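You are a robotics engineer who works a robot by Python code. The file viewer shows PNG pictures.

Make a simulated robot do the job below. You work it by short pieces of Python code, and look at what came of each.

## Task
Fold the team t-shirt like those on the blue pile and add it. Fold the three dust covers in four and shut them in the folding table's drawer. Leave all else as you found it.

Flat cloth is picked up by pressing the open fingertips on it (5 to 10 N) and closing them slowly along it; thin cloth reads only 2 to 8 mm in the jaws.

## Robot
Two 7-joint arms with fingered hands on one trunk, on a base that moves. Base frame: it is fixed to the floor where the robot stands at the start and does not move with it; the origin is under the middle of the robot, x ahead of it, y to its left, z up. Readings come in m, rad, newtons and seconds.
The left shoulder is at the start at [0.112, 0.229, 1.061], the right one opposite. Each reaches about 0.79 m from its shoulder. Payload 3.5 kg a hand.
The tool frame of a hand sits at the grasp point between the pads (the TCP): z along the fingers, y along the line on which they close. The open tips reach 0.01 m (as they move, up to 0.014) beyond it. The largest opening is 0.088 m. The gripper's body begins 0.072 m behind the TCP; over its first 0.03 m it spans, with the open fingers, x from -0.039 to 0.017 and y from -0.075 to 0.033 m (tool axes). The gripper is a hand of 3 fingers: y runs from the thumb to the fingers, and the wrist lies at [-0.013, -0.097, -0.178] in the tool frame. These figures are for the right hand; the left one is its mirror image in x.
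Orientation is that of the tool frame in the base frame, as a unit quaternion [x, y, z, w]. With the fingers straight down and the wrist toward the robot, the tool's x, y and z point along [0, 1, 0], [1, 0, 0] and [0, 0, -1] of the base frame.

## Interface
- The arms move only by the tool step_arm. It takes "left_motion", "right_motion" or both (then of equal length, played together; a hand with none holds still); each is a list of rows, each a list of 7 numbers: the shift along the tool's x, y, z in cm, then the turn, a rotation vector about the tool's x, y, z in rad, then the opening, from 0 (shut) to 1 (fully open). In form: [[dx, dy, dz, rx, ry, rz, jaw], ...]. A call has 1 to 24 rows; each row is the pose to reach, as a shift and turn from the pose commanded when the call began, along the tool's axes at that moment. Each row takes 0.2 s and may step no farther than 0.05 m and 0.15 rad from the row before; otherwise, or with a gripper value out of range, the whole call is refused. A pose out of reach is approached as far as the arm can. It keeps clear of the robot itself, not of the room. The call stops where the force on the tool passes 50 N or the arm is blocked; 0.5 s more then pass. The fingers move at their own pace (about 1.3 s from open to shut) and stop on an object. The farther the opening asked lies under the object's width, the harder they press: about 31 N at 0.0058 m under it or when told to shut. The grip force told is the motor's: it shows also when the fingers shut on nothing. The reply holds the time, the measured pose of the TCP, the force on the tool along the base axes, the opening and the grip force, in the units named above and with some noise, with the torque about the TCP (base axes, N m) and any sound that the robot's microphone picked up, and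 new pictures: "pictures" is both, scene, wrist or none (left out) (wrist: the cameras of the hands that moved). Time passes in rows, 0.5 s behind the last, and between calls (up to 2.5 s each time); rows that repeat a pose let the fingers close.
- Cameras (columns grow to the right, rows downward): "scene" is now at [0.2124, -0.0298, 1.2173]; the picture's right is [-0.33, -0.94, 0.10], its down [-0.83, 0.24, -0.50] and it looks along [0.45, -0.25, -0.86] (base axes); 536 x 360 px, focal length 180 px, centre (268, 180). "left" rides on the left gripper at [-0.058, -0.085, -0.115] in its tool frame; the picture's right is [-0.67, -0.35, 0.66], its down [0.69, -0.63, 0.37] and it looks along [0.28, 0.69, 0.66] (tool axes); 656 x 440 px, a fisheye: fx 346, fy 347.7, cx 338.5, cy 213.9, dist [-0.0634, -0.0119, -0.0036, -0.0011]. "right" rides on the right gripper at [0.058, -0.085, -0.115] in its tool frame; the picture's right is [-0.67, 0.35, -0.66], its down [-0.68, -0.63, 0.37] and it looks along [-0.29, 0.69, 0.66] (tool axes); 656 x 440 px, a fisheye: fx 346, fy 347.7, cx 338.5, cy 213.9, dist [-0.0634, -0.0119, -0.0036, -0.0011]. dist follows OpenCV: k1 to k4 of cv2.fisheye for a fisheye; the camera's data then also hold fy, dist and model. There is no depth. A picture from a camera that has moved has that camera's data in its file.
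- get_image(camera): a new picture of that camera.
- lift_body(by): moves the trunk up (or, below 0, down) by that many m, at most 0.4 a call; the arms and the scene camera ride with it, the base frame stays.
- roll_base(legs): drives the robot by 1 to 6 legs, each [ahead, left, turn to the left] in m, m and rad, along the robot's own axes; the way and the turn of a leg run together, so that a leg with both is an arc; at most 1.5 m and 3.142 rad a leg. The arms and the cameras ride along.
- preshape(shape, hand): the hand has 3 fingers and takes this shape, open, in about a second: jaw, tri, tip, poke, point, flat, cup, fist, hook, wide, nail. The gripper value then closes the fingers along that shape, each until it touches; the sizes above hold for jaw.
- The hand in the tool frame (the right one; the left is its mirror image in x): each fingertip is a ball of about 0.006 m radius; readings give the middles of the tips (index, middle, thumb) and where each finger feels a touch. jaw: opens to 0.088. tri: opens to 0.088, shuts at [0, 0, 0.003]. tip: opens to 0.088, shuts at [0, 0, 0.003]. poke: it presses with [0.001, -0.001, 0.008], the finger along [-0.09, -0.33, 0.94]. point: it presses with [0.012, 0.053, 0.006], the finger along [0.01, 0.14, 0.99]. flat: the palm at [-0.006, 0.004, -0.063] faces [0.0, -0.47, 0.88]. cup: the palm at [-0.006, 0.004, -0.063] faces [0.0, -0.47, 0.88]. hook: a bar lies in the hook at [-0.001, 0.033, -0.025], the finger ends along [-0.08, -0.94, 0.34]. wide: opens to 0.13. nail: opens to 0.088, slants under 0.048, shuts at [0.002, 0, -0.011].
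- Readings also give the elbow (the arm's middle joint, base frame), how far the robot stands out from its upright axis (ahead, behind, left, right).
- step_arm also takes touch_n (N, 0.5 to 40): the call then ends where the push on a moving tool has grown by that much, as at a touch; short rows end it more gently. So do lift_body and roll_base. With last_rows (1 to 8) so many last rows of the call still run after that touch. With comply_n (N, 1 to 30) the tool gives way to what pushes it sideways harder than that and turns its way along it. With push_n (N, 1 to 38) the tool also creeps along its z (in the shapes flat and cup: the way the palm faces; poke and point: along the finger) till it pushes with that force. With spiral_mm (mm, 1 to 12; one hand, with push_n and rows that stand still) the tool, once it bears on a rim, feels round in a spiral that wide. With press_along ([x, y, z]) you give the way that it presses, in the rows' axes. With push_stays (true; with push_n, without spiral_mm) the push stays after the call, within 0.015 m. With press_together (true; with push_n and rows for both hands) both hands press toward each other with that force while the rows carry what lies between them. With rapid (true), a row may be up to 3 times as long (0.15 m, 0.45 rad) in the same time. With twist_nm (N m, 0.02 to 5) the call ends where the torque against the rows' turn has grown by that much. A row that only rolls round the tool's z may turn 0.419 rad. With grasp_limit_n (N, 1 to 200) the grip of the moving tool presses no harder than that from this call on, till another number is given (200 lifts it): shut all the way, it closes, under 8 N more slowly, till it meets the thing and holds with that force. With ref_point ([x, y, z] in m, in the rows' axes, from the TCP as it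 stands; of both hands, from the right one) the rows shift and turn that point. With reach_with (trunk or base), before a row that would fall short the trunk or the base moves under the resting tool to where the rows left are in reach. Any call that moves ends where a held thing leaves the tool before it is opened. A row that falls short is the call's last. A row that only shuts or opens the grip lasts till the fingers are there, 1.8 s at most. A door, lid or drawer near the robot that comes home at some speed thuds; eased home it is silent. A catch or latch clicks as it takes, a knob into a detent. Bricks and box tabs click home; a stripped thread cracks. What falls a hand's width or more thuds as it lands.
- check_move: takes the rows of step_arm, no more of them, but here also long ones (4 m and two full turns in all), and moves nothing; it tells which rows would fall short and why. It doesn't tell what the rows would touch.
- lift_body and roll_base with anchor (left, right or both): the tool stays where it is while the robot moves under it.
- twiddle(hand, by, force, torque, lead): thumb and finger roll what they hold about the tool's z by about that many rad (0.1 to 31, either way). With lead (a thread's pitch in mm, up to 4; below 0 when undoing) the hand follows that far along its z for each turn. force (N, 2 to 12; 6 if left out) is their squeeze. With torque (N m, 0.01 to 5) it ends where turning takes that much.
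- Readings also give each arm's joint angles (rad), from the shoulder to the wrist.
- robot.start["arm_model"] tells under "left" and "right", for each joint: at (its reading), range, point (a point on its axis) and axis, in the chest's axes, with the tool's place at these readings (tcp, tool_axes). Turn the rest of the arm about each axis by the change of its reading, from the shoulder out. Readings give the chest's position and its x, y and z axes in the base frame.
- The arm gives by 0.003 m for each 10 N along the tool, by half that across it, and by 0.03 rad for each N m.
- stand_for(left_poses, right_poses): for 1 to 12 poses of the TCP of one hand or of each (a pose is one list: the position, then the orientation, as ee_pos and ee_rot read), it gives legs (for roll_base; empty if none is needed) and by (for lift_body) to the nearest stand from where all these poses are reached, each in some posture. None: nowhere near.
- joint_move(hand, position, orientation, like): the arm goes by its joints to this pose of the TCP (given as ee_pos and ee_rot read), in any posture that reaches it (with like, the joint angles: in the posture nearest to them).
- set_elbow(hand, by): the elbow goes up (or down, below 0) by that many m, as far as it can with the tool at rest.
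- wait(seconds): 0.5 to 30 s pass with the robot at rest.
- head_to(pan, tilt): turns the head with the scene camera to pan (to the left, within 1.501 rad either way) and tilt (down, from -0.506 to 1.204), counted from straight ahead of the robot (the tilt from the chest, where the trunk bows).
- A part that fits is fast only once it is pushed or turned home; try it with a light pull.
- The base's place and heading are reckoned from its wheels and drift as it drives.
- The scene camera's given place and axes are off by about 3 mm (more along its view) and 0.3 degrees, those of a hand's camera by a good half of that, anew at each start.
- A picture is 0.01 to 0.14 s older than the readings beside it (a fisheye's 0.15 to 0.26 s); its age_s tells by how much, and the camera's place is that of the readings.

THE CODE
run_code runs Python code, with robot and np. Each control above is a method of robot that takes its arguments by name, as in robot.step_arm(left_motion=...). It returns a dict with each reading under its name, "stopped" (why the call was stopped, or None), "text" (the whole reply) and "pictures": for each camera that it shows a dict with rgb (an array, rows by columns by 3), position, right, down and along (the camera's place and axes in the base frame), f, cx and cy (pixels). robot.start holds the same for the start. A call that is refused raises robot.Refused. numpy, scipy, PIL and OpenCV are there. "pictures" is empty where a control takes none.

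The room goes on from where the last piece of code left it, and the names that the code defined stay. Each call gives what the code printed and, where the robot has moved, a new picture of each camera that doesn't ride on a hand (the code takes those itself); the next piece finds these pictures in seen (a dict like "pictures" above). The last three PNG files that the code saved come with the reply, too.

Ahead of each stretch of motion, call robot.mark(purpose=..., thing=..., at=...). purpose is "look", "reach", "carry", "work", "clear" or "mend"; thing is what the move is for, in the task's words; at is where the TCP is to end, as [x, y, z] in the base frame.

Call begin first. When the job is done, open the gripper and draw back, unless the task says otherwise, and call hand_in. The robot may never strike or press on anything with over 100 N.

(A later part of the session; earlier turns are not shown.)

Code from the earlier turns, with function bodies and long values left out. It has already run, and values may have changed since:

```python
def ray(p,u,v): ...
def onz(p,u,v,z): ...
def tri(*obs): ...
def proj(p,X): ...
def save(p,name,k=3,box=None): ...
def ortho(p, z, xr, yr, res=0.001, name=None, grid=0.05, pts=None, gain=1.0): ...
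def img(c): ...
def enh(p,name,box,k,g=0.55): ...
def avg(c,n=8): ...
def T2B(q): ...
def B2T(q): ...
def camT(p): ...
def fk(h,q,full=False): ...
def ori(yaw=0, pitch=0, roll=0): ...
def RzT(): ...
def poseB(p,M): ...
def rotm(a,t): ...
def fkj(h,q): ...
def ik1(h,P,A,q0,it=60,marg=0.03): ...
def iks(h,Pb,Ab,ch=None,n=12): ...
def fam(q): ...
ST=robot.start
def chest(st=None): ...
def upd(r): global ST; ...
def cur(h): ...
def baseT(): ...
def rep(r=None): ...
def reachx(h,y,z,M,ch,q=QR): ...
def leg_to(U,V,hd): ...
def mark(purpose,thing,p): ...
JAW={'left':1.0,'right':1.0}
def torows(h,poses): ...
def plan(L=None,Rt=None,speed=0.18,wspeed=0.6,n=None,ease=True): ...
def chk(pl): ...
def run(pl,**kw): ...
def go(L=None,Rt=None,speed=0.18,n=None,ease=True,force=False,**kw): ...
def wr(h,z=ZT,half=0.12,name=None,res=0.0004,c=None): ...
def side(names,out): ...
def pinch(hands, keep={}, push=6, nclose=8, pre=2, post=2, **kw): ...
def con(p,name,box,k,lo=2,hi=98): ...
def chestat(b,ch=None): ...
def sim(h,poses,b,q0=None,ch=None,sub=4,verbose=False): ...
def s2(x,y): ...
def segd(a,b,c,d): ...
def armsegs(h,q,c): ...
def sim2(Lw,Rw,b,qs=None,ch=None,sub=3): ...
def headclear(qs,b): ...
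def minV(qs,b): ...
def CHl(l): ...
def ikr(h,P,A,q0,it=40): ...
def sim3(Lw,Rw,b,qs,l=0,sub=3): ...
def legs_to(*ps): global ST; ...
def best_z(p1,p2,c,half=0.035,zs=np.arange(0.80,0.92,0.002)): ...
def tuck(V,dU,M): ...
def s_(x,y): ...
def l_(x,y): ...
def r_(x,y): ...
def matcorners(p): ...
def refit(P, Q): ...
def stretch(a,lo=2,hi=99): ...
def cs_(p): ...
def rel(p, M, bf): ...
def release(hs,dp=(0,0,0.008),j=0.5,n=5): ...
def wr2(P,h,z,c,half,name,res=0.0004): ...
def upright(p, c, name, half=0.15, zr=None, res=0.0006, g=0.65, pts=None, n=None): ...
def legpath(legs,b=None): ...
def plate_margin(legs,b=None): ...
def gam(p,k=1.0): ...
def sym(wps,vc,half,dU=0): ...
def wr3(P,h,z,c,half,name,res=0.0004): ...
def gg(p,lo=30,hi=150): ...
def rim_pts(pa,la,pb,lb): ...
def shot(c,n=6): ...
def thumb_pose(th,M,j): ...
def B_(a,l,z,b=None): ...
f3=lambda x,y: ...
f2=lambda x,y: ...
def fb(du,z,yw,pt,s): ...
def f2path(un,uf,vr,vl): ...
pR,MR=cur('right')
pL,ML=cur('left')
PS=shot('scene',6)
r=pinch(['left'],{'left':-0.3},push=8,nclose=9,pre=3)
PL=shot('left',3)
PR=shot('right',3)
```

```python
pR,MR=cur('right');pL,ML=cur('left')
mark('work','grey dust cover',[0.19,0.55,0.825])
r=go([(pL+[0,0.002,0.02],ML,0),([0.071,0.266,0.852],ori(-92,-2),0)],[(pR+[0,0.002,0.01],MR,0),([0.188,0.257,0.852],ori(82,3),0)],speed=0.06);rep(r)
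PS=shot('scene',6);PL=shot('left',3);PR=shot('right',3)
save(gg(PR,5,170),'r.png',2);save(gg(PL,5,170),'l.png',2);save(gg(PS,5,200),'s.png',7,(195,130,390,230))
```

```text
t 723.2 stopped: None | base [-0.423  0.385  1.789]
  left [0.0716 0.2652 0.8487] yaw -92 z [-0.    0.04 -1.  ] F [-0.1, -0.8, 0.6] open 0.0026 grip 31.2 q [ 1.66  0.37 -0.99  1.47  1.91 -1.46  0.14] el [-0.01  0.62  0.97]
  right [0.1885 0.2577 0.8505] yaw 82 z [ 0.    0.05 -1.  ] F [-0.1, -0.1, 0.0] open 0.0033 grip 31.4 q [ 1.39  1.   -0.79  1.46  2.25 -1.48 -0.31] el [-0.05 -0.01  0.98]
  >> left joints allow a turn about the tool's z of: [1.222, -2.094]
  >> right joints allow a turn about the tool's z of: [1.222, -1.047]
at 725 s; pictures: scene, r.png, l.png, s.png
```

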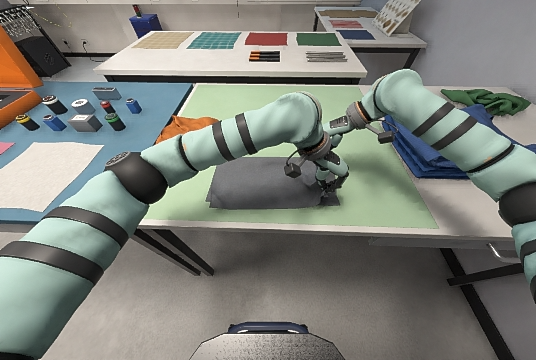

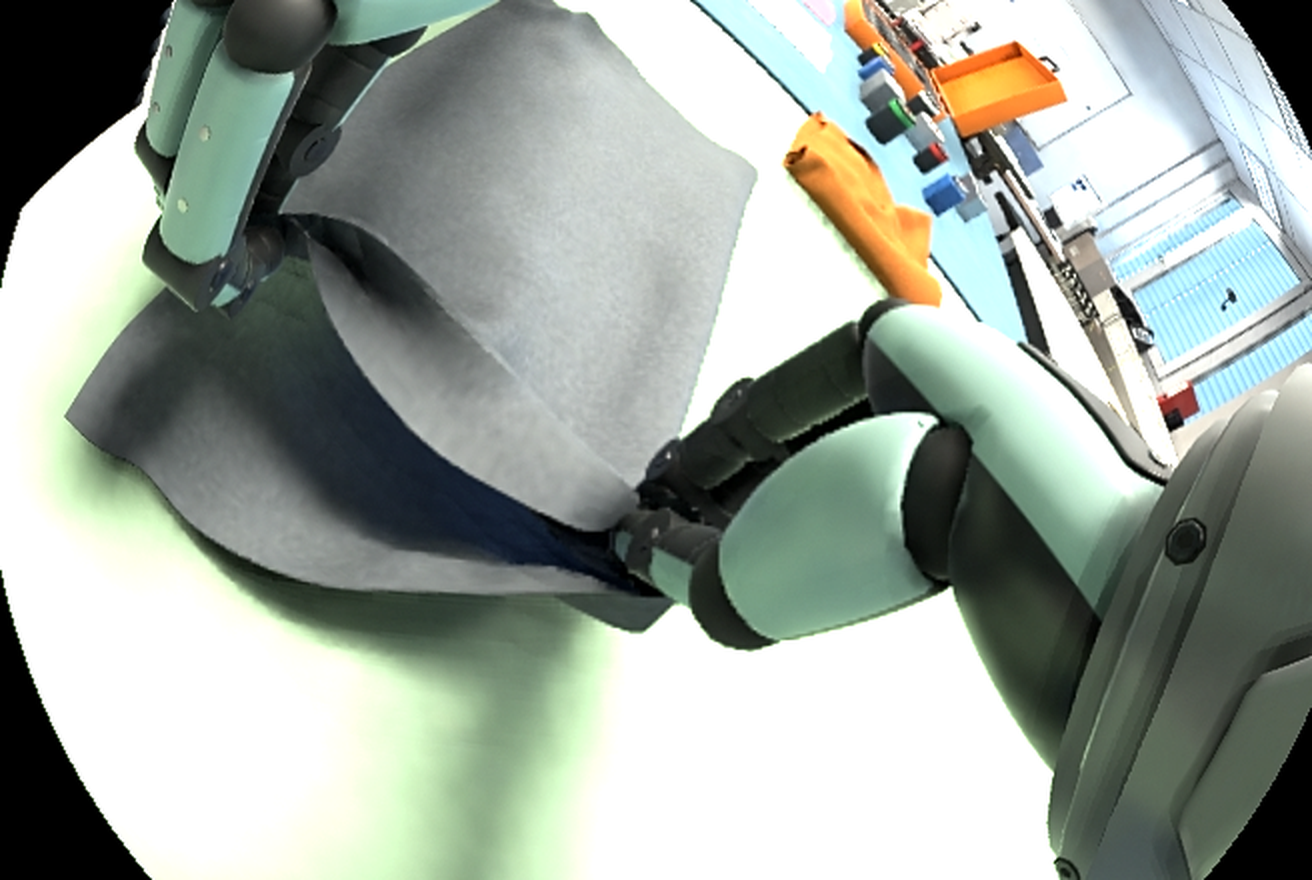

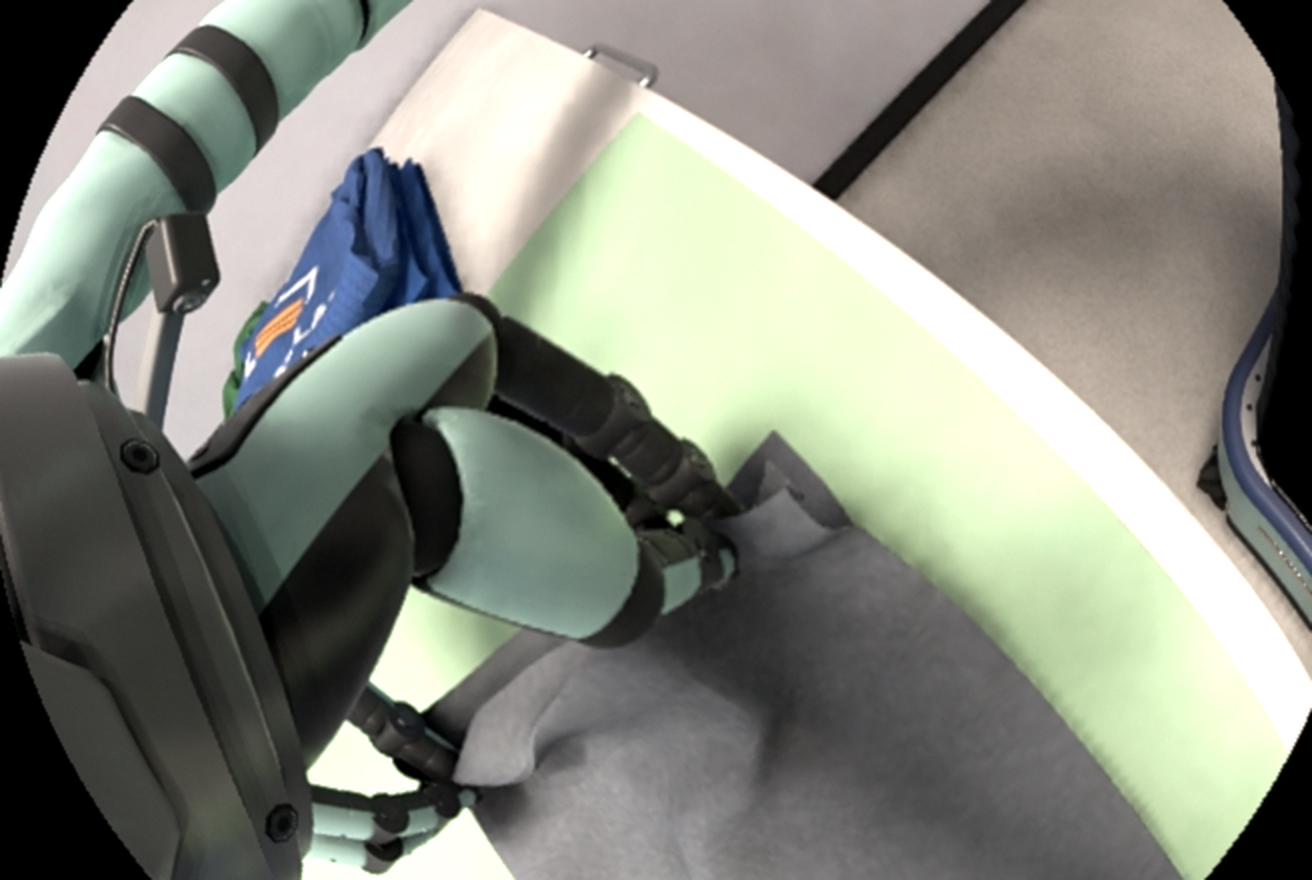

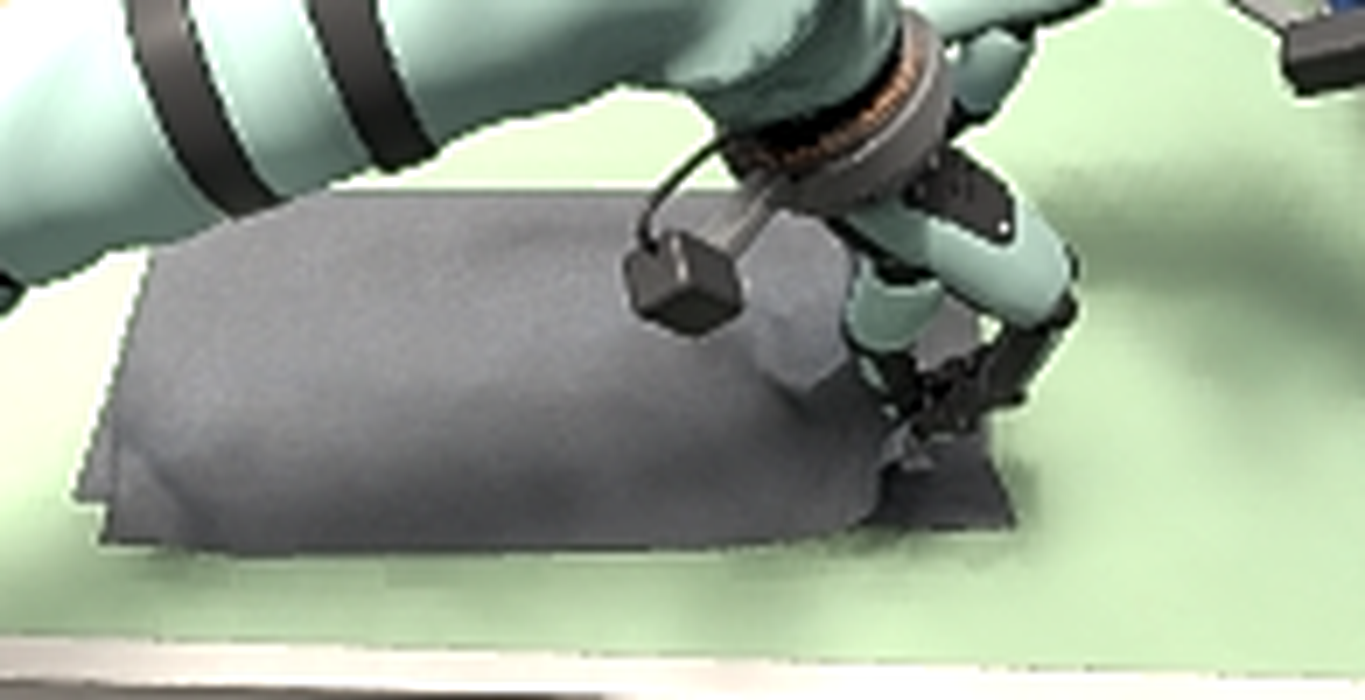

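```python
mark('mend','grey dust cover',[0.068,0.25,0.817])
r=go([([0.069,0.25,0.818],ori(-92,0),0)],[([0.189,0.246,0.820],ori(83,4),0)],speed=0.06)
r=release(['left'],dp=(0,-0.003,0.014),j=0.47,n=6);rep(r);print(ST['left_fingertips'])
PS=shot('scene',6);PL=shot('left',4);PR=shot('right',3)
wr3(gg(PL,10,200),'left',0.805,(0.07,0.245),0.07,'l.png',res=0.0002);save(gg(PR,5,170),'r.png',2);save(gg(PS,5,200),'s.png',7,(195,130,390,230))
```

```text
t 728.2 stopped: None | base [-0.423  0.385  1.789]
  left [0.0684 0.2484 0.8313] yaw -92 z [-0.  0. -1.] F [0.0, -0.3, 0.3] open 0.04 grip 0.0 q [ 1.61  0.32 -0.99  1.45  1.84 -1.4   0.11] el [-0.02  0.61  0.95]
  right [0.1906 0.2455 0.8201] yaw 83 z [ 0.01  0.06 -1.  ] F [-0.3, 0.5, 0.0] open 0.0033 grip 31.4 q [ 1.32  1.   -0.78  1.44  2.24 -1.45 -0.41] el [-0.05 -0.02  0.96]
  >> left joints allow a turn about the tool's z of: [1.047, -2.094]
[[-0.0051, 0.0264, 0.0028], [0.0093, 0.0263, 0.0033], [0.0004, -0.027, 0.0029]]
at 728 s; pictures: scene, l.png, r.png, s.png
```

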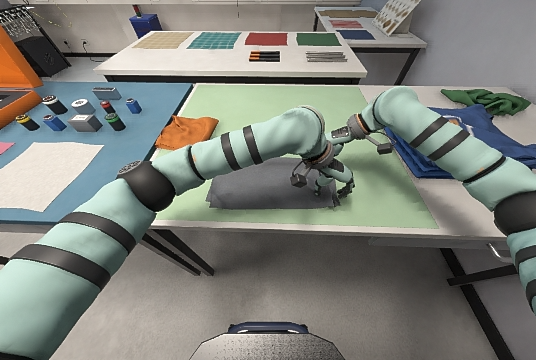

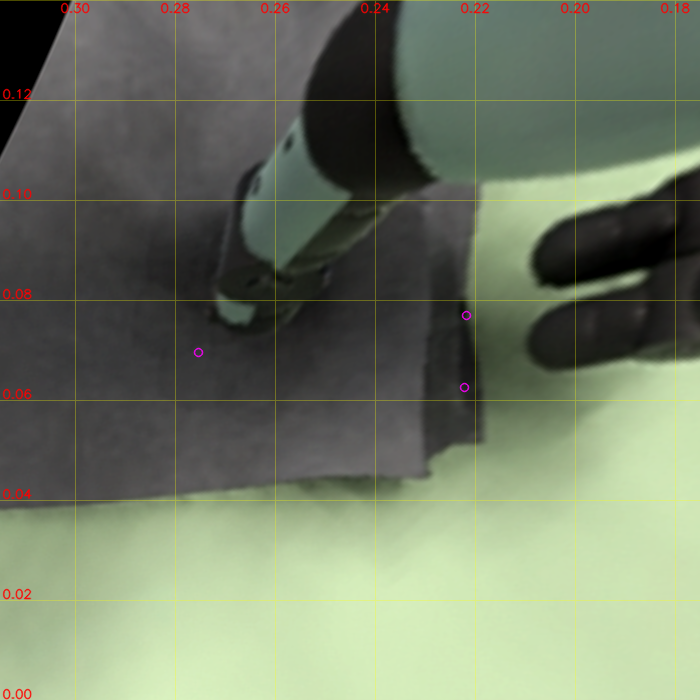

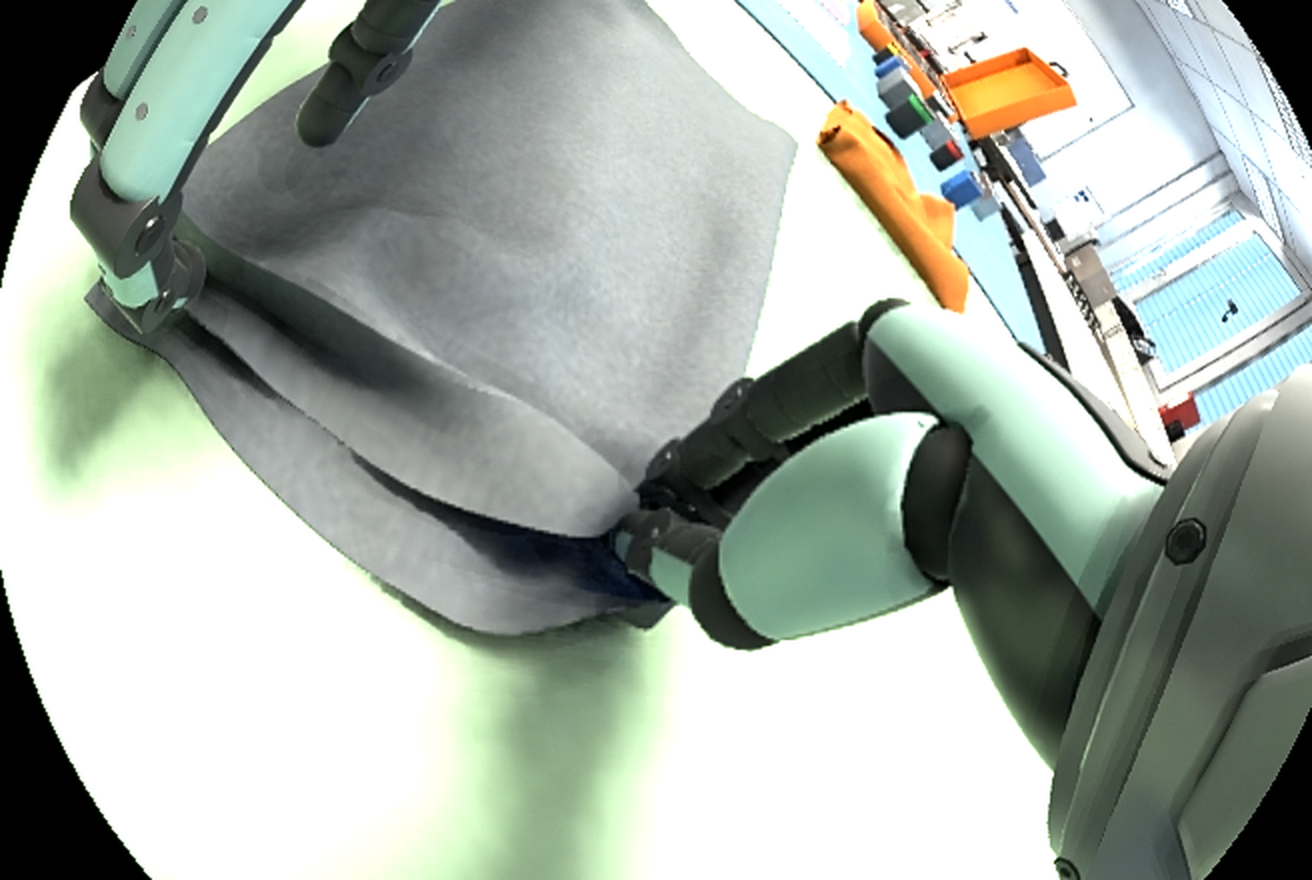

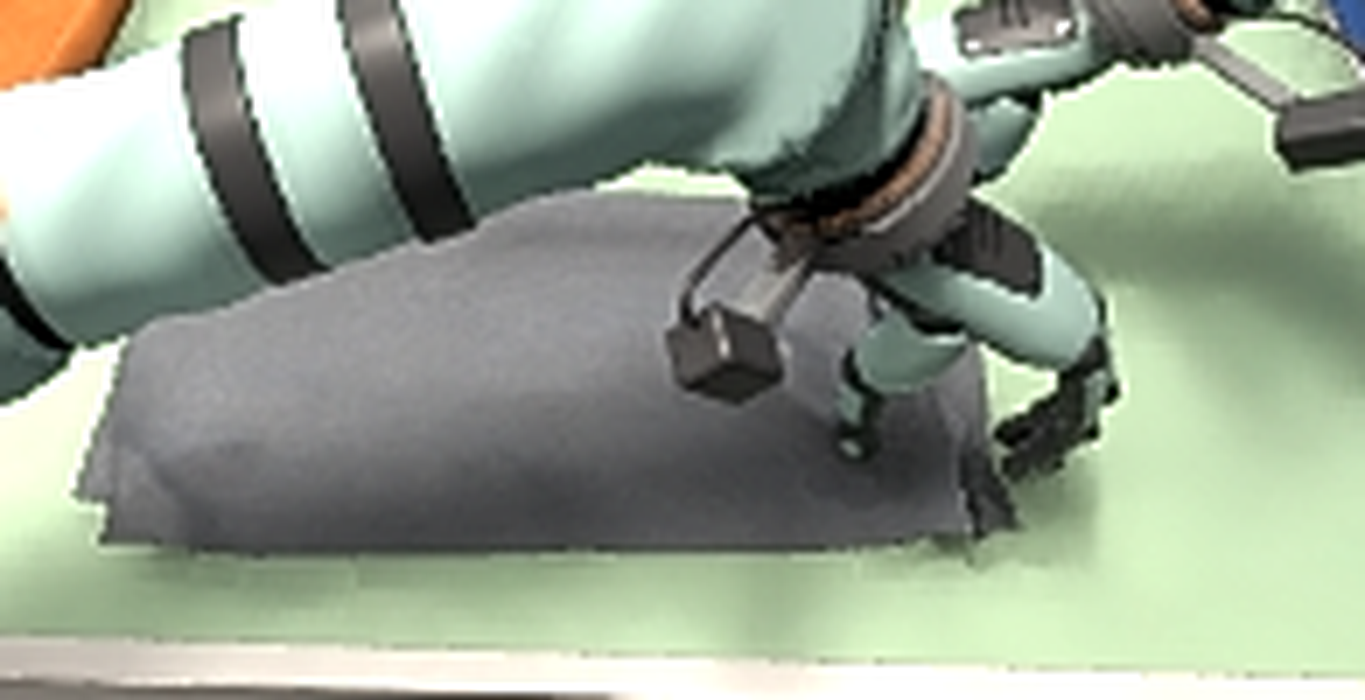

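```python
mark('mend','grey dust cover',[0.07,0.27,0.81])
r=go([([0.0715,0.2522,0.8135],ori(-92,1),0.47)],None,speed=0.05)
j0=0.47;half=j0*8.8/2-0.1
rows=[[0,0,0,0,0,0,j0]]*3+[[0,-half*f,0,0,0,0,j0*(1-f)] for f in (0.1,0.2,0.3,0.4,0.5,0.6)]
r=upd(robot.step_arm(left_motion=rows,push_n=9));JAW['left']=j0*0.4;rep(r);print(ST['left_fingertips'])
PL=shot('left',3);PR=shot('right',3)
save(gg(PR,5,170),'r.png',3,(0,0,360,340));save(gg(PL,5,170),'l.png',4,(240,160,480,380))
```

```text
t 731.5 stopped: None | base [-0.423  0.385  1.789]
  left [0.0713 0.2644 0.809 ] yaw -92 z [-0.   -0.03 -1.  ] F [-0.4, -0.2, 11.8] open 0.0148 grip 3.4 q [ 1.54  0.36 -0.98  1.48  1.81 -1.36  0.04] el [-0.02  0.63  0.93]
  right [0.1902 0.2456 0.8202] yaw 83 z [ 0.01  0.06 -1.  ] F [-0.2, 0.2, 0.3] open 0.0033 grip 30.9 q [ 1.32  0.99 -0.78  1.44  2.24 -1.45 -0.41] el [-0.05 -0.01  0.96]
  >> left joints allow a turn about the tool's z of: [1.222, -2.094]
[[-0.0046, 0.0095, 0.0019], [0.0099, 0.0134, 0.002], [-0.0013, -0.0055, 0.0001]]
at 732 s; pictures: scene, r.png, l.png
```

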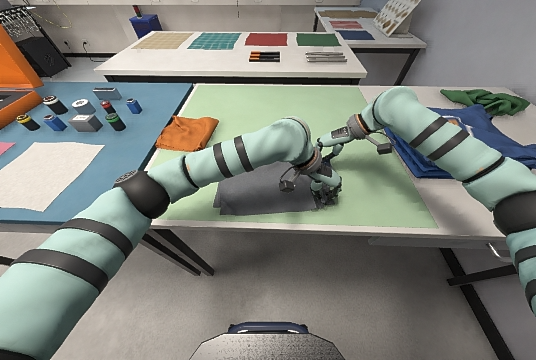

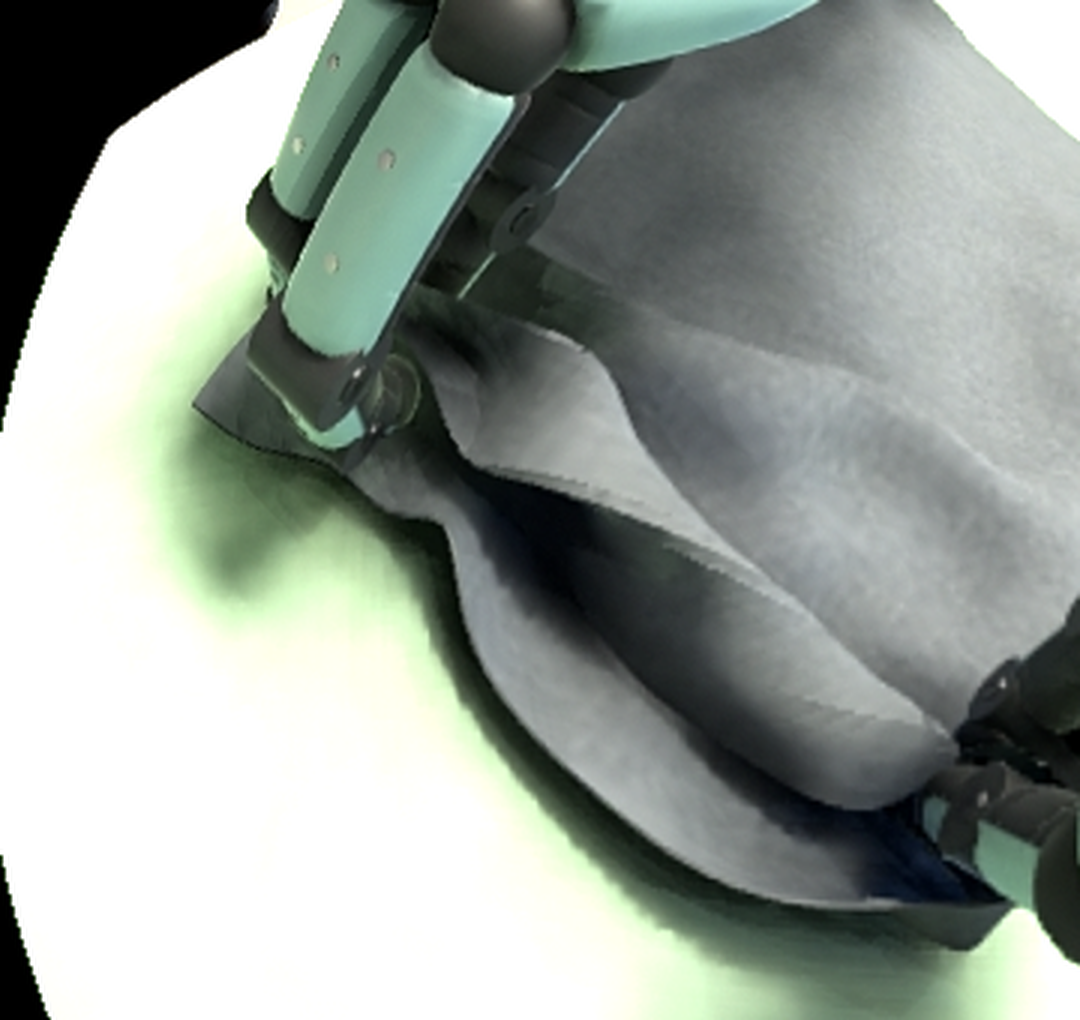

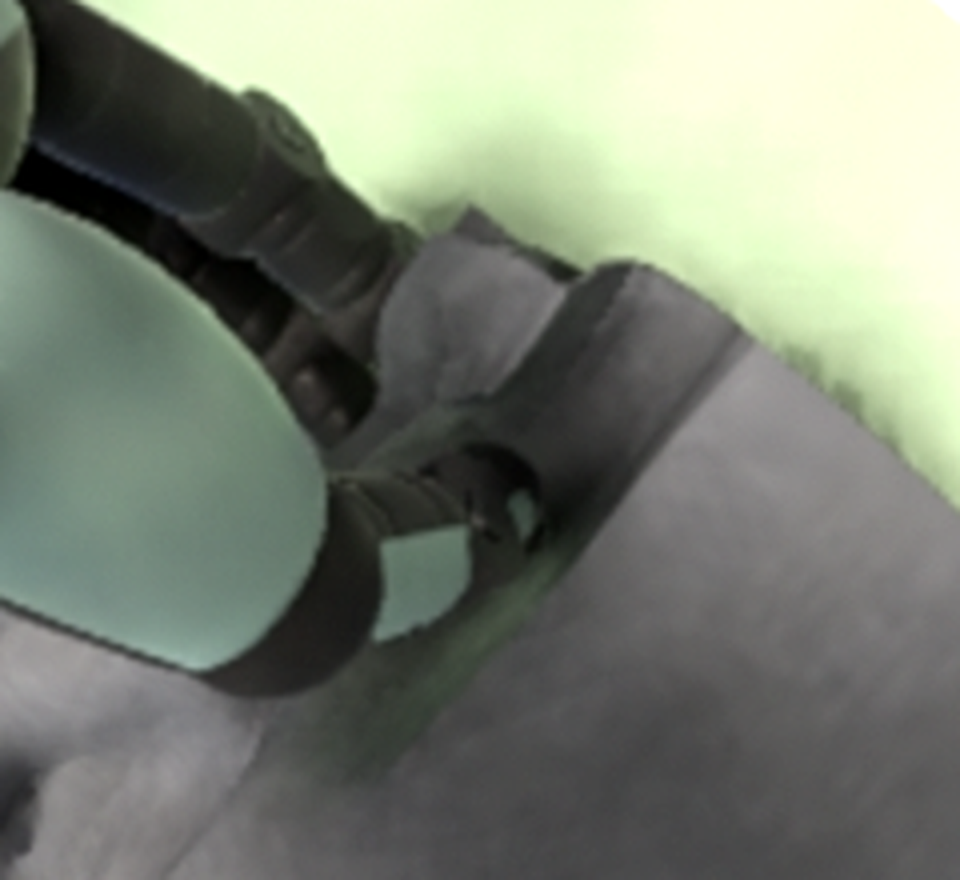

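```python
r=pinch(['left'],{'left':-0.3},push=8,nclose=4,pre=1,post=3);rep(r);print(ST['left_fingertips'])
pR,MR=cur('right');pL,ML=cur('left')
mark('work','grey dust cover',[0.19,0.55,0.825])
r=go([(pL+[0,0.0,0.02],ML,0),([0.072,0.271,0.852],ori(-92,1),0)],[(pR+[0,0.002,0.012],MR,0),([0.188,0.255,0.852],ori(82,3),0)],speed=0.06);rep(r)
PS=shot('scene',6);PL=shot('left',3);PR=shot('right',3)
save(gg(PR,5,170),'r.png',2);save(gg(PL,5,170),'l.png',2);ortho(gg(PS,10,220),0.806,(-0.03,0.32),(0.15,0.65),res=0.0005,name='s.png');
```

```text
t 733.4 stopped: None | base [-0.423  0.385  1.789]
  left [0.0714 0.2655 0.8081] yaw -92 z [-0.   -0.03 -1.  ] F [0.0, -0.7, 6.4] open 0.0079 grip 31.1 q [ 1.53  0.36 -0.98  1.49  1.81 -1.36  0.04] el [-0.02  0.63  0.94]
  right [0.1902 0.2456 0.8205] yaw 83 z [ 0.01  0.06 -1.  ] F [-0.3, 0.0, -0.7] open 0.0033 grip 31.1 q [ 1.32  1.   -0.78  1.44  2.24 -1.45 -0.41] el [-0.06 -0.02  0.96]
  >> left joints allow a turn about the tool's z of: [1.222, -2.094]
[[-0.004, 0.0099, 0.0021], [0.0103, 0.0092, 0.0017], [-0.0006, -0.002, 0.0009]]
t 734.9 stopped: None | base [-0.423  0.385  1.789]
  left [0.0724 0.2709 0.8496] yaw -92 z [ 0.01 -0.01 -1.  ] F [-0.5, -0.2, 0.7] open 0.0051 grip 30.8 q [ 1.61  0.4  -0.96  1.52  1.89 -1.42  0.11] el [-0.01  0.63  0.97]
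  right [0.1888 0.2559 0.8519] yaw 82 z [ 0.01  0.06 -1.  ] F [-0.5, -0.3, 0.2] open 0.0033 grip 30.8 q [ 1.38  1.01 -0.78  1.47  2.25 -1.47 -0.32] el [-0.05 -0.01  0.97]
  >> left joints allow a turn about the tool's z of: [1.222, -2.094]
  >> right joints allow a turn about the tool's z of: [1.396, -1.047]
at 735 s; pictures: scene, r.png, l.png, s.png
```

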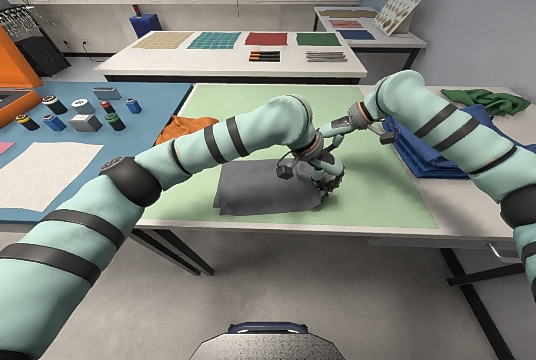

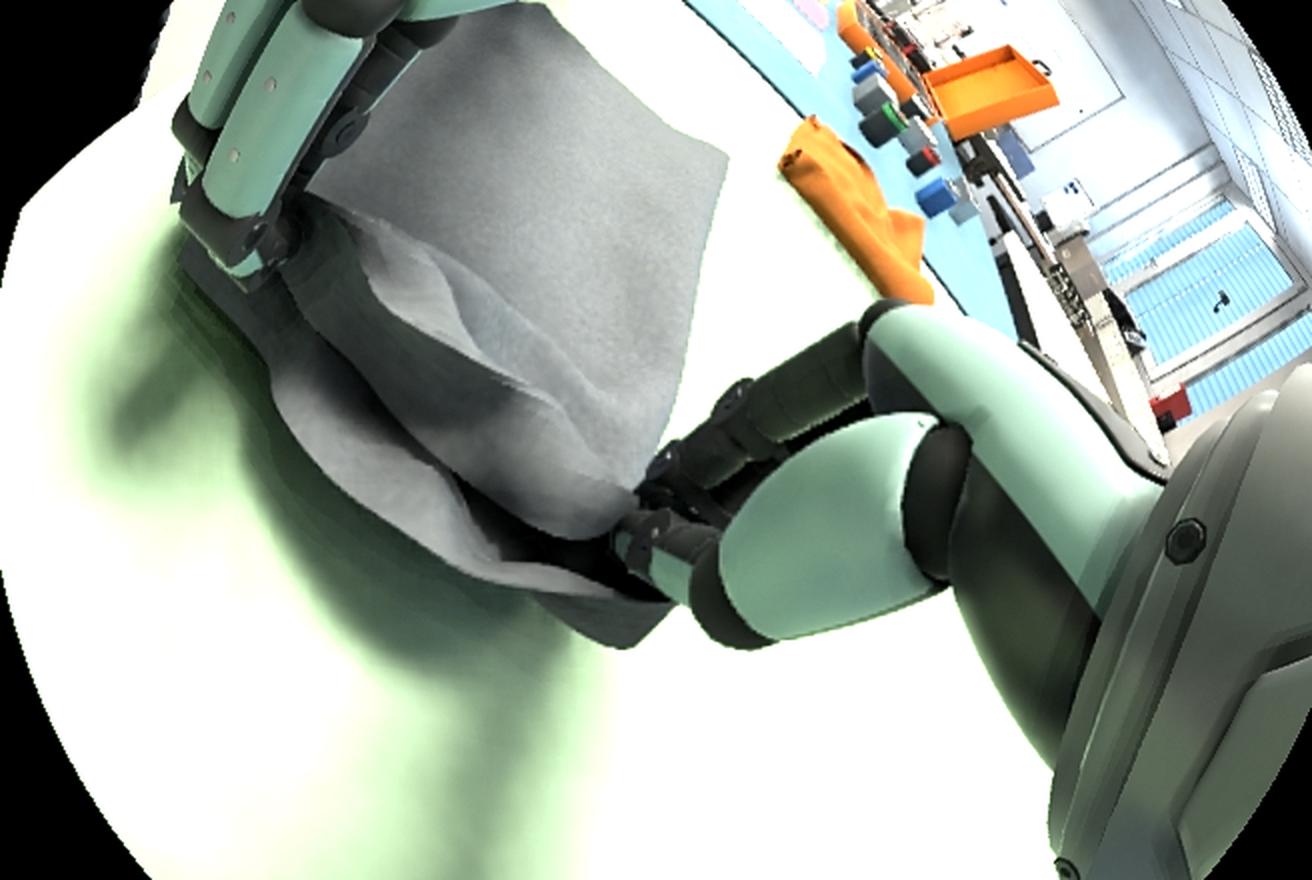

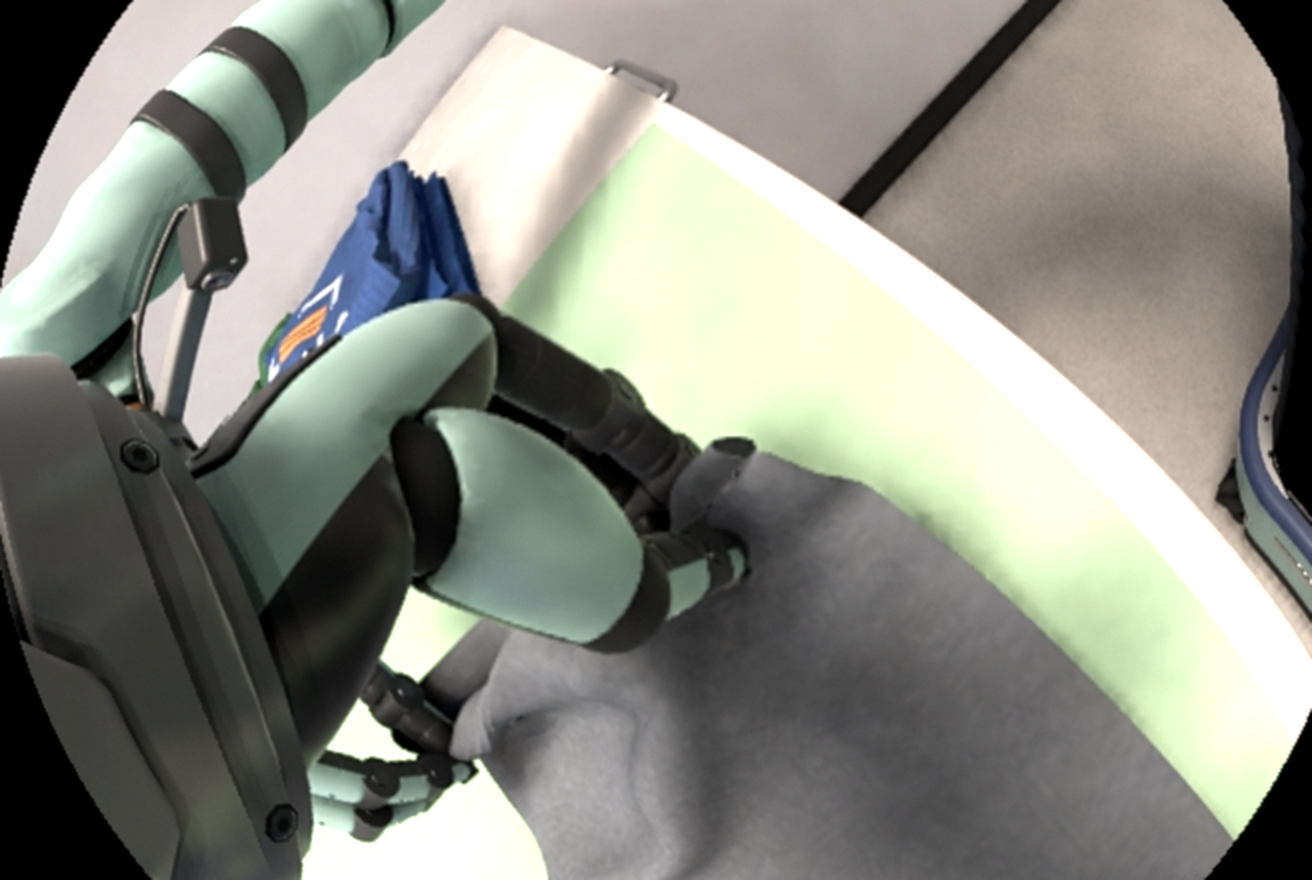

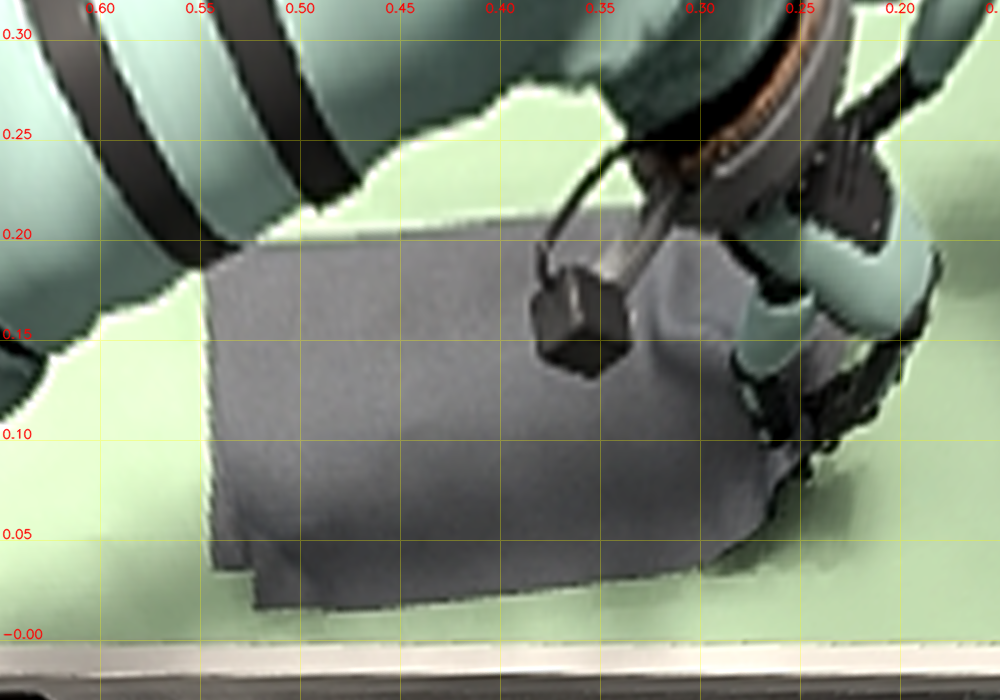

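```python
q0={h:np.array(ST[h+'_joint angles']) for h in('left','right')}
Lw=[([0.071,0.305,0.892],ori(-90,5),0),([0.066,0.385,0.918],ori(-88,13),0),([0.062,0.455,0.882],ori(-87,22),0),([0.060,0.488,0.832],ori(-86,28),0)]
Rw=[([0.187,0.297,0.897],ori(80,0,-2),0),([0.181,0.392,0.93],ori(77,-8,-7),0),([0.175,0.48,0.888],ori(74,-15,-12),0),([0.172,0.521,0.832],ori(73,-20,-16),0)]
print(sim3([cur('left')]+Lw,[cur('right')]+Rw,baseT(),q0,-0.022))
mark('work','grey dust cover',Rw[-1][0])
r=go(Lw,Rw,speed=0.10);rep(r)
PS=shot('scene',6);PL=shot('left',3);PR=shot('right',3)
save(gg(PR,5,170),'r.png',2);save(gg(PL,5,170),'l.png',2);ortho(gg(PS,10,220),0.81,(-0.03,0.32),(0.25,0.65),res=0.0005,name='s.png');
```

```text
({'err': 0.0, 'clear': -0.007, 'el': 0.89, 'head': 0.212, 'minV': -0.08}, {'left': array([ 0.9326,  1.0438, -0.5182,  1.9516,  2.2714, -1.0866, -0.5362]), 'right': array([ 1.8394,  0.1884, -1.0684,  1.0373,  1.6167, -1.675 ,  0.4237])})
t 739.6 stopped: None | base [-0.423  0.385  1.789]
  left [0.0605 0.4887 0.8298] yaw -86 z [ 0.03 -0.47 -0.88] F [0.2, 0.0, 0.2] open 0.0045 grip 31.0 q [ 0.85  0.9  -0.4   1.94  2.18 -1.23 -0.44] el [-0.15  0.83  0.86]
  right [0.1719 0.5207 0.8278] yaw 67 z [ 0.15 -0.41 -0.9 ] F [-0.9, -0.2, 0.8] open 0.0032 grip 30.9 q [ 1.89  0.25 -1.26  1.07  1.71 -1.52  0.42] el [-0.    0.24  1.02]
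  >> left joints allow a turn about the tool's z of: [1.047, -2.094]
  >> right joints allow a turn about the tool's z of: [0.698, -0.524]
at 740 s; pictures: scene, r.png, l.png, s.png
```

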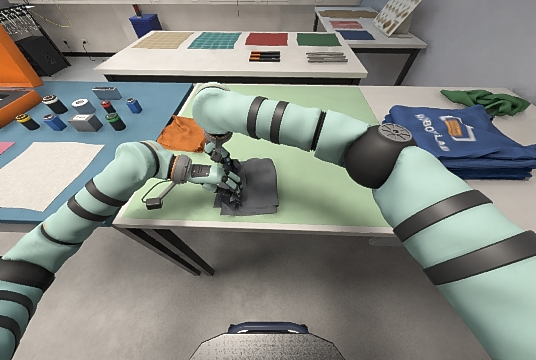

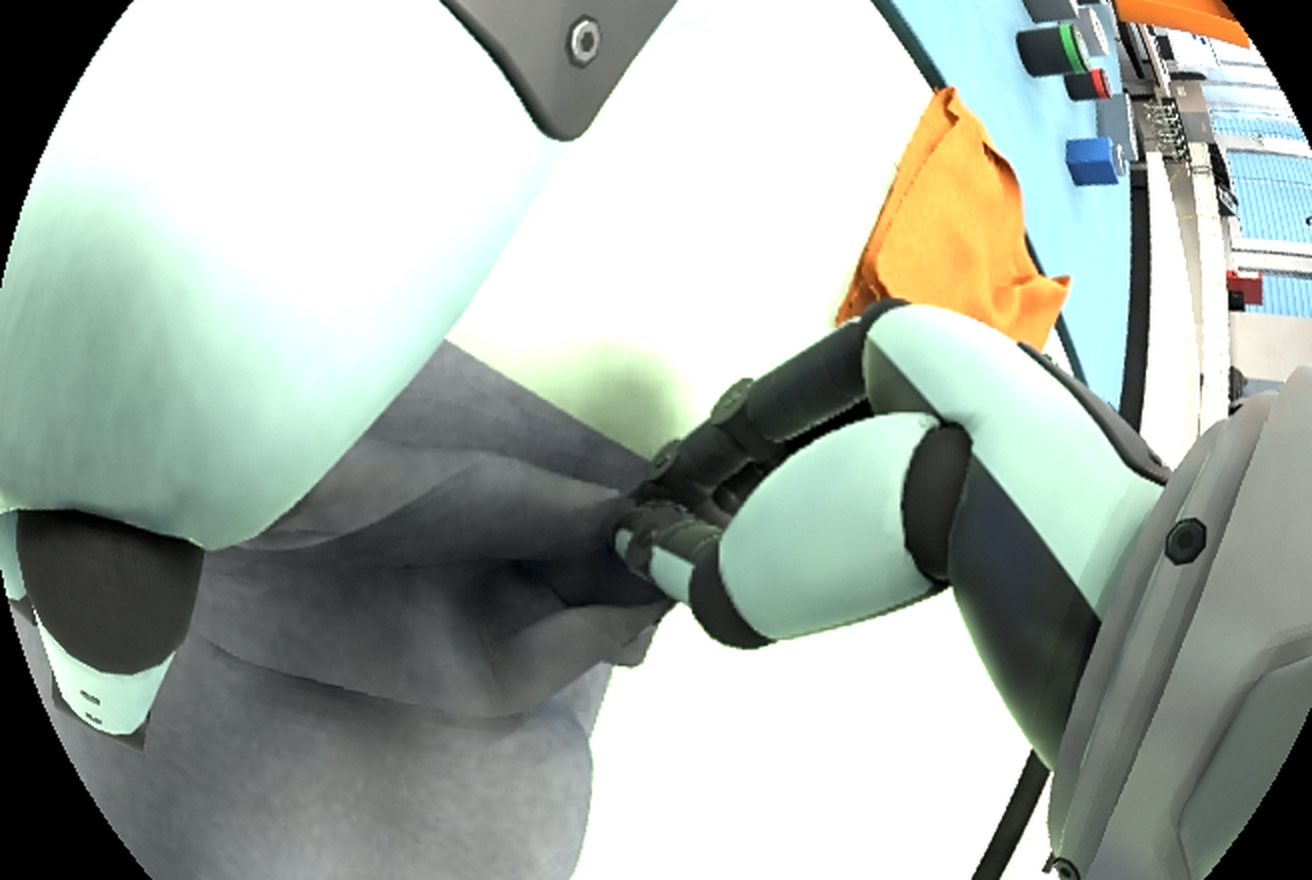

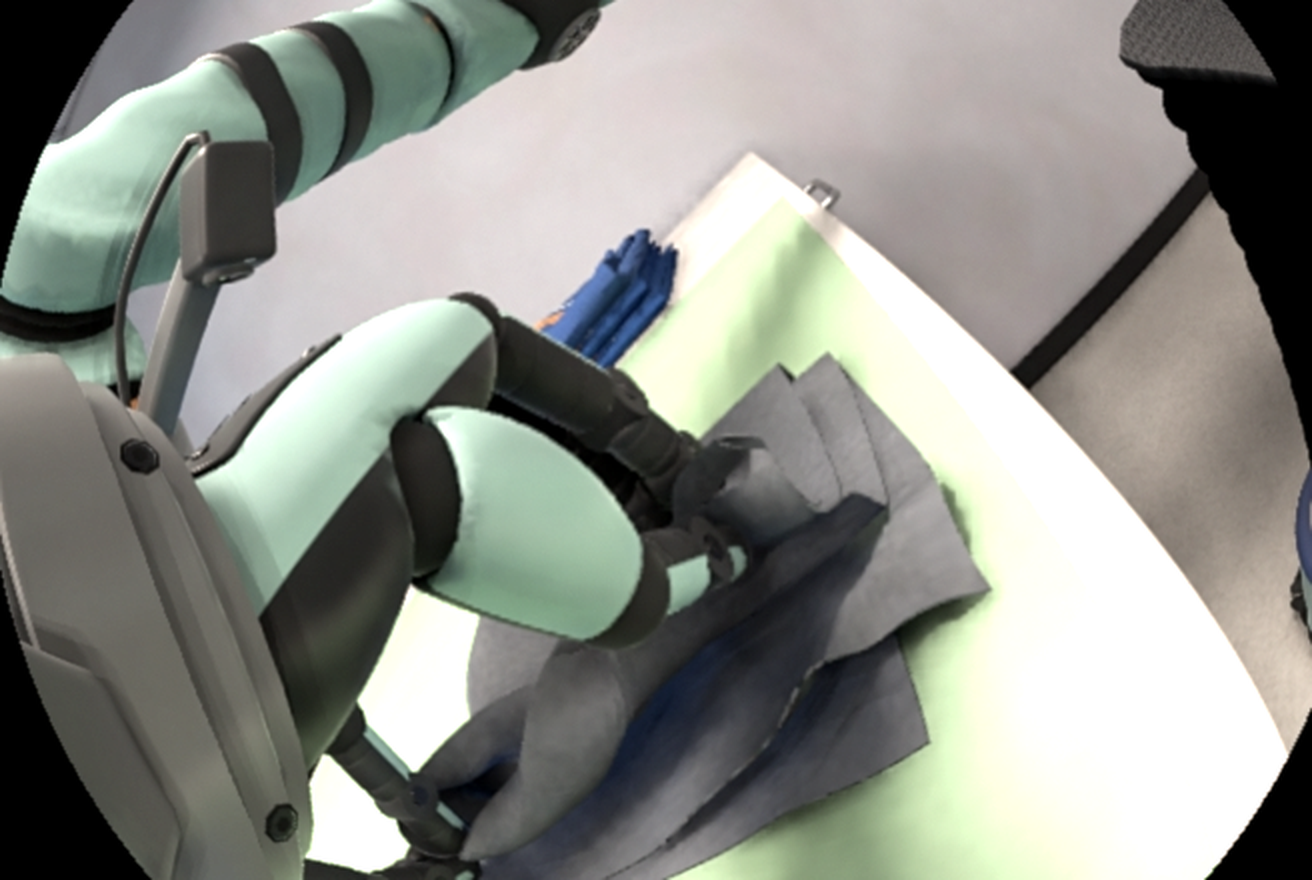

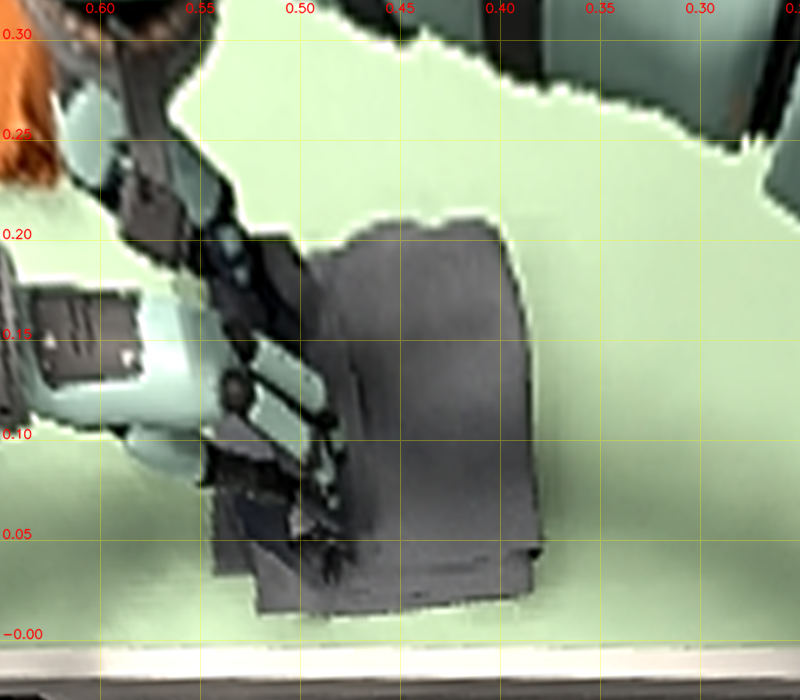

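```python
q0={h:np.array(ST[h+'_joint angles']) for h in('left','right')}
pL,ML=cur('left');pR,MR=cur('right')
def fing_pose(f,M,j,h): return np.array(f)-M@np.array([0.002*(1 if h=='left' else -1),0.006+0.0435*j,0.003])
fL=pL+ML@np.array([0.002,0.009,0.002]);tR=pR+MR@np.array([0.0005,-0.006,0.0025]);print(fL,tR)
Lr=[];Rr=[]
for f,j in [(0,0.08),(0.1,0.16),(0.3,0.24),(0.55,0.3),(0.8,0.32),(1,0.32)]:
    M=ori(-86,28-26*f);Lr.append((fing_pose(fL+[0,0.008*f,-0.006*f],M,j,'left'),M,j))
    M=ori(73+2*f,-20+20*f,-16+10*f);Rr.append((thumb_pose(tR+[0,0.004*f,-0.003*f],M,j),M,j))
print(sim3([cur('left')]+Lr,[cur('right')]+Rr,baseT(),q0,-0.022,sub=1))
for a,b in zip(Lr,Rr): print(a[0].round(3),b[0].round(3))
print(chk({'left':Lr,'right':Rr}))
```

```text
[0.0631 0.48   0.8323] [0.1696 0.5146 0.8274]
({'err': 0.0, 'clear': -0.011, 'el': 0.86, 'head': 0.209, 'minV': 0.09}, {'left': array([ 1.3035,  1.1435, -0.8264,  1.981 ,  2.1428, -1.3112, -0.1371]), 'right': array([ 1.6735,  0.298 , -0.9394,  1.1681,  1.6037, -1.3302,  0.1835])})
[0.06 0.49 0.83] [0.174 0.525 0.826]
[0.06  0.494 0.829] [0.175 0.528 0.825]
[0.06  0.499 0.828] [0.175 0.532 0.825]
[0.06  0.503 0.827] [0.176 0.536 0.825]
[0.06  0.506 0.828] [0.175 0.538 0.826]
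[0.06  0.508 0.829] [0.175 0.538 0.827]
every row is in reach
at 740 s; pictures: scene
```

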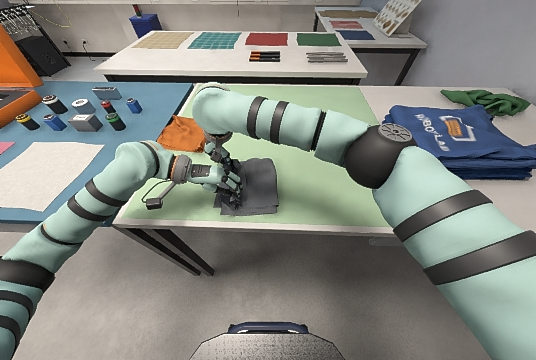

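```python
def rel2(yw,rl,lrl):
    Lr=[];Rr=[]
    for f,j in [(0,0.08),(0.1,0.16),(0.3,0.24),(0.55,0.3),(0.8,0.32),(1,0.32)]:
        M=ori(-86,28-26*f,lrl*f);Lr.append((fing_pose(fL+[0,0.008*f,-0.006*f],M,j,'left'),M,j))
        M=ori(73+(yw-73)*f,-20+20*f,-16+(rl+16)*f);Rr.append((thumb_pose(tR+[0,0.004*f,-0.003*f],M,j),M,j))
    return Lr,Rr
for v in [(73,-16,0),(73,-20,0),(80,-16,0),(73,-16,-6),(73,-16,6),(65,-16,0)]:
    Lr,Rr=rel2(*v);print(v,sim3(Lr[2:],Rr[2:],baseT(),q0,-0.022,sub=1)[0])
```

```text
(73, -16, 0) {'err': 0.0, 'clear': -0.02, 'el': 0.89, 'head': 0.219, 'minV': 0.09}
(73, -20, 0) {'err': 0.0, 'clear': -0.024, 'el': 0.89, 'head': 0.219, 'minV': 0.09}
(80, -16, 0) {'err': 0.0, 'clear': -0.011, 'el': 0.89, 'head': 0.22, 'minV': 0.09}
(73, -16, -6) {'err': 0.0, 'clear': -0.02, 'el': 0.89, 'head': 0.219, 'minV': 0.09}
(73, -16, 6) {'err': 0.0, 'clear': -0.018, 'el': 0.89, 'head': 0.219, 'minV': 0.09}
(65, -16, 0) {'err': 0.0, 'clear': -0.035, 'el': 0.89, 'head': 0.217, 'minV': 0.09}
at 740 s; pictures: none, as the robot has not moved
```

```python
Lr,Rr=rel2(84,-5,2);print(sim3([cur('left')]+Lr,[cur('right')]+Rr,baseT(),q0,-0.022,sub=1),sim3(Lr[2:],Rr[2:],baseT(),q0,-0.022,sub=1)[0])
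t=chk({'left':Lr,'right':Rr});print(t)
mark('clear','grey dust cover',Rr[-1][0])
r=run({'left':Lr,'right':Rr});rep(r);print(ST['left_fingertips'],ST['right_fingertips'])
PS=shot('scene',6);PL=shot('left',3);PR=shot('right',3)
save(gg(PR,5,170),'r.png',2);save(gg(PL,5,170),'l.png',2);ortho(gg(PS,10,220),0.81,(-0.03,0.32),(0.25,0.65),res=0.0005,name='s.png');
```

```text
({'err': 0.0, 'clear': -0.011, 'el': 0.86, 'head': 0.209, 'minV': 0.09}, {'left': array([ 1.3007,  1.1562, -0.829 ,  2.0075,  2.1036, -1.2826, -0.1408]), 'right': array([ 1.6734,  0.2738, -0.8978,  1.0895,  1.7346, -1.37  , -0.0382])}) {'err': 0.0, 'clear': -0.004, 'el': 0.89, 'head': 0.22, 'minV': 0.09}
every row is in reach
t 741.3 stopped: None | base [-0.423  0.385  1.789]
  left [0.0583 0.508  0.8305] yaw -86 z [ 0.04 -0.03 -1.  ] F [0.5, 0.8, 0.9] open 0.0279 grip 0.0 q [ 1.17  1.03 -0.66  2.    2.05 -1.45 -0.06] el [-0.11  0.84  0.93]
  right [0.1709 0.539  0.8301] yaw 84 z [ 0.09 -0.01 -1.  ] F [0.2, 1.1, 0.4] open 0.0274 grip 0.1 q [ 1.71  0.34 -1.05  1.13  1.81 -1.25 -0.05] el [0.01 0.2  0.98]
  >> left joints allow a turn about the tool's z of: [1.222, -1.92]
  >> right joints allow a turn about the tool's z of: [1.047, -0.524]
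[[-0.0054, 0.0199, 0.0031], [0.0093, 0.0203, 0.0028], [-0.0004, -0.0216, 0.0032]] [[0.0052, 0.02, 0.003], [-0.0099, 0.0195, 0.0034], [-0.0008, -0.0212, 0.0037]]
at 741 s; pictures: scene, r.png, l.png, s.png
```

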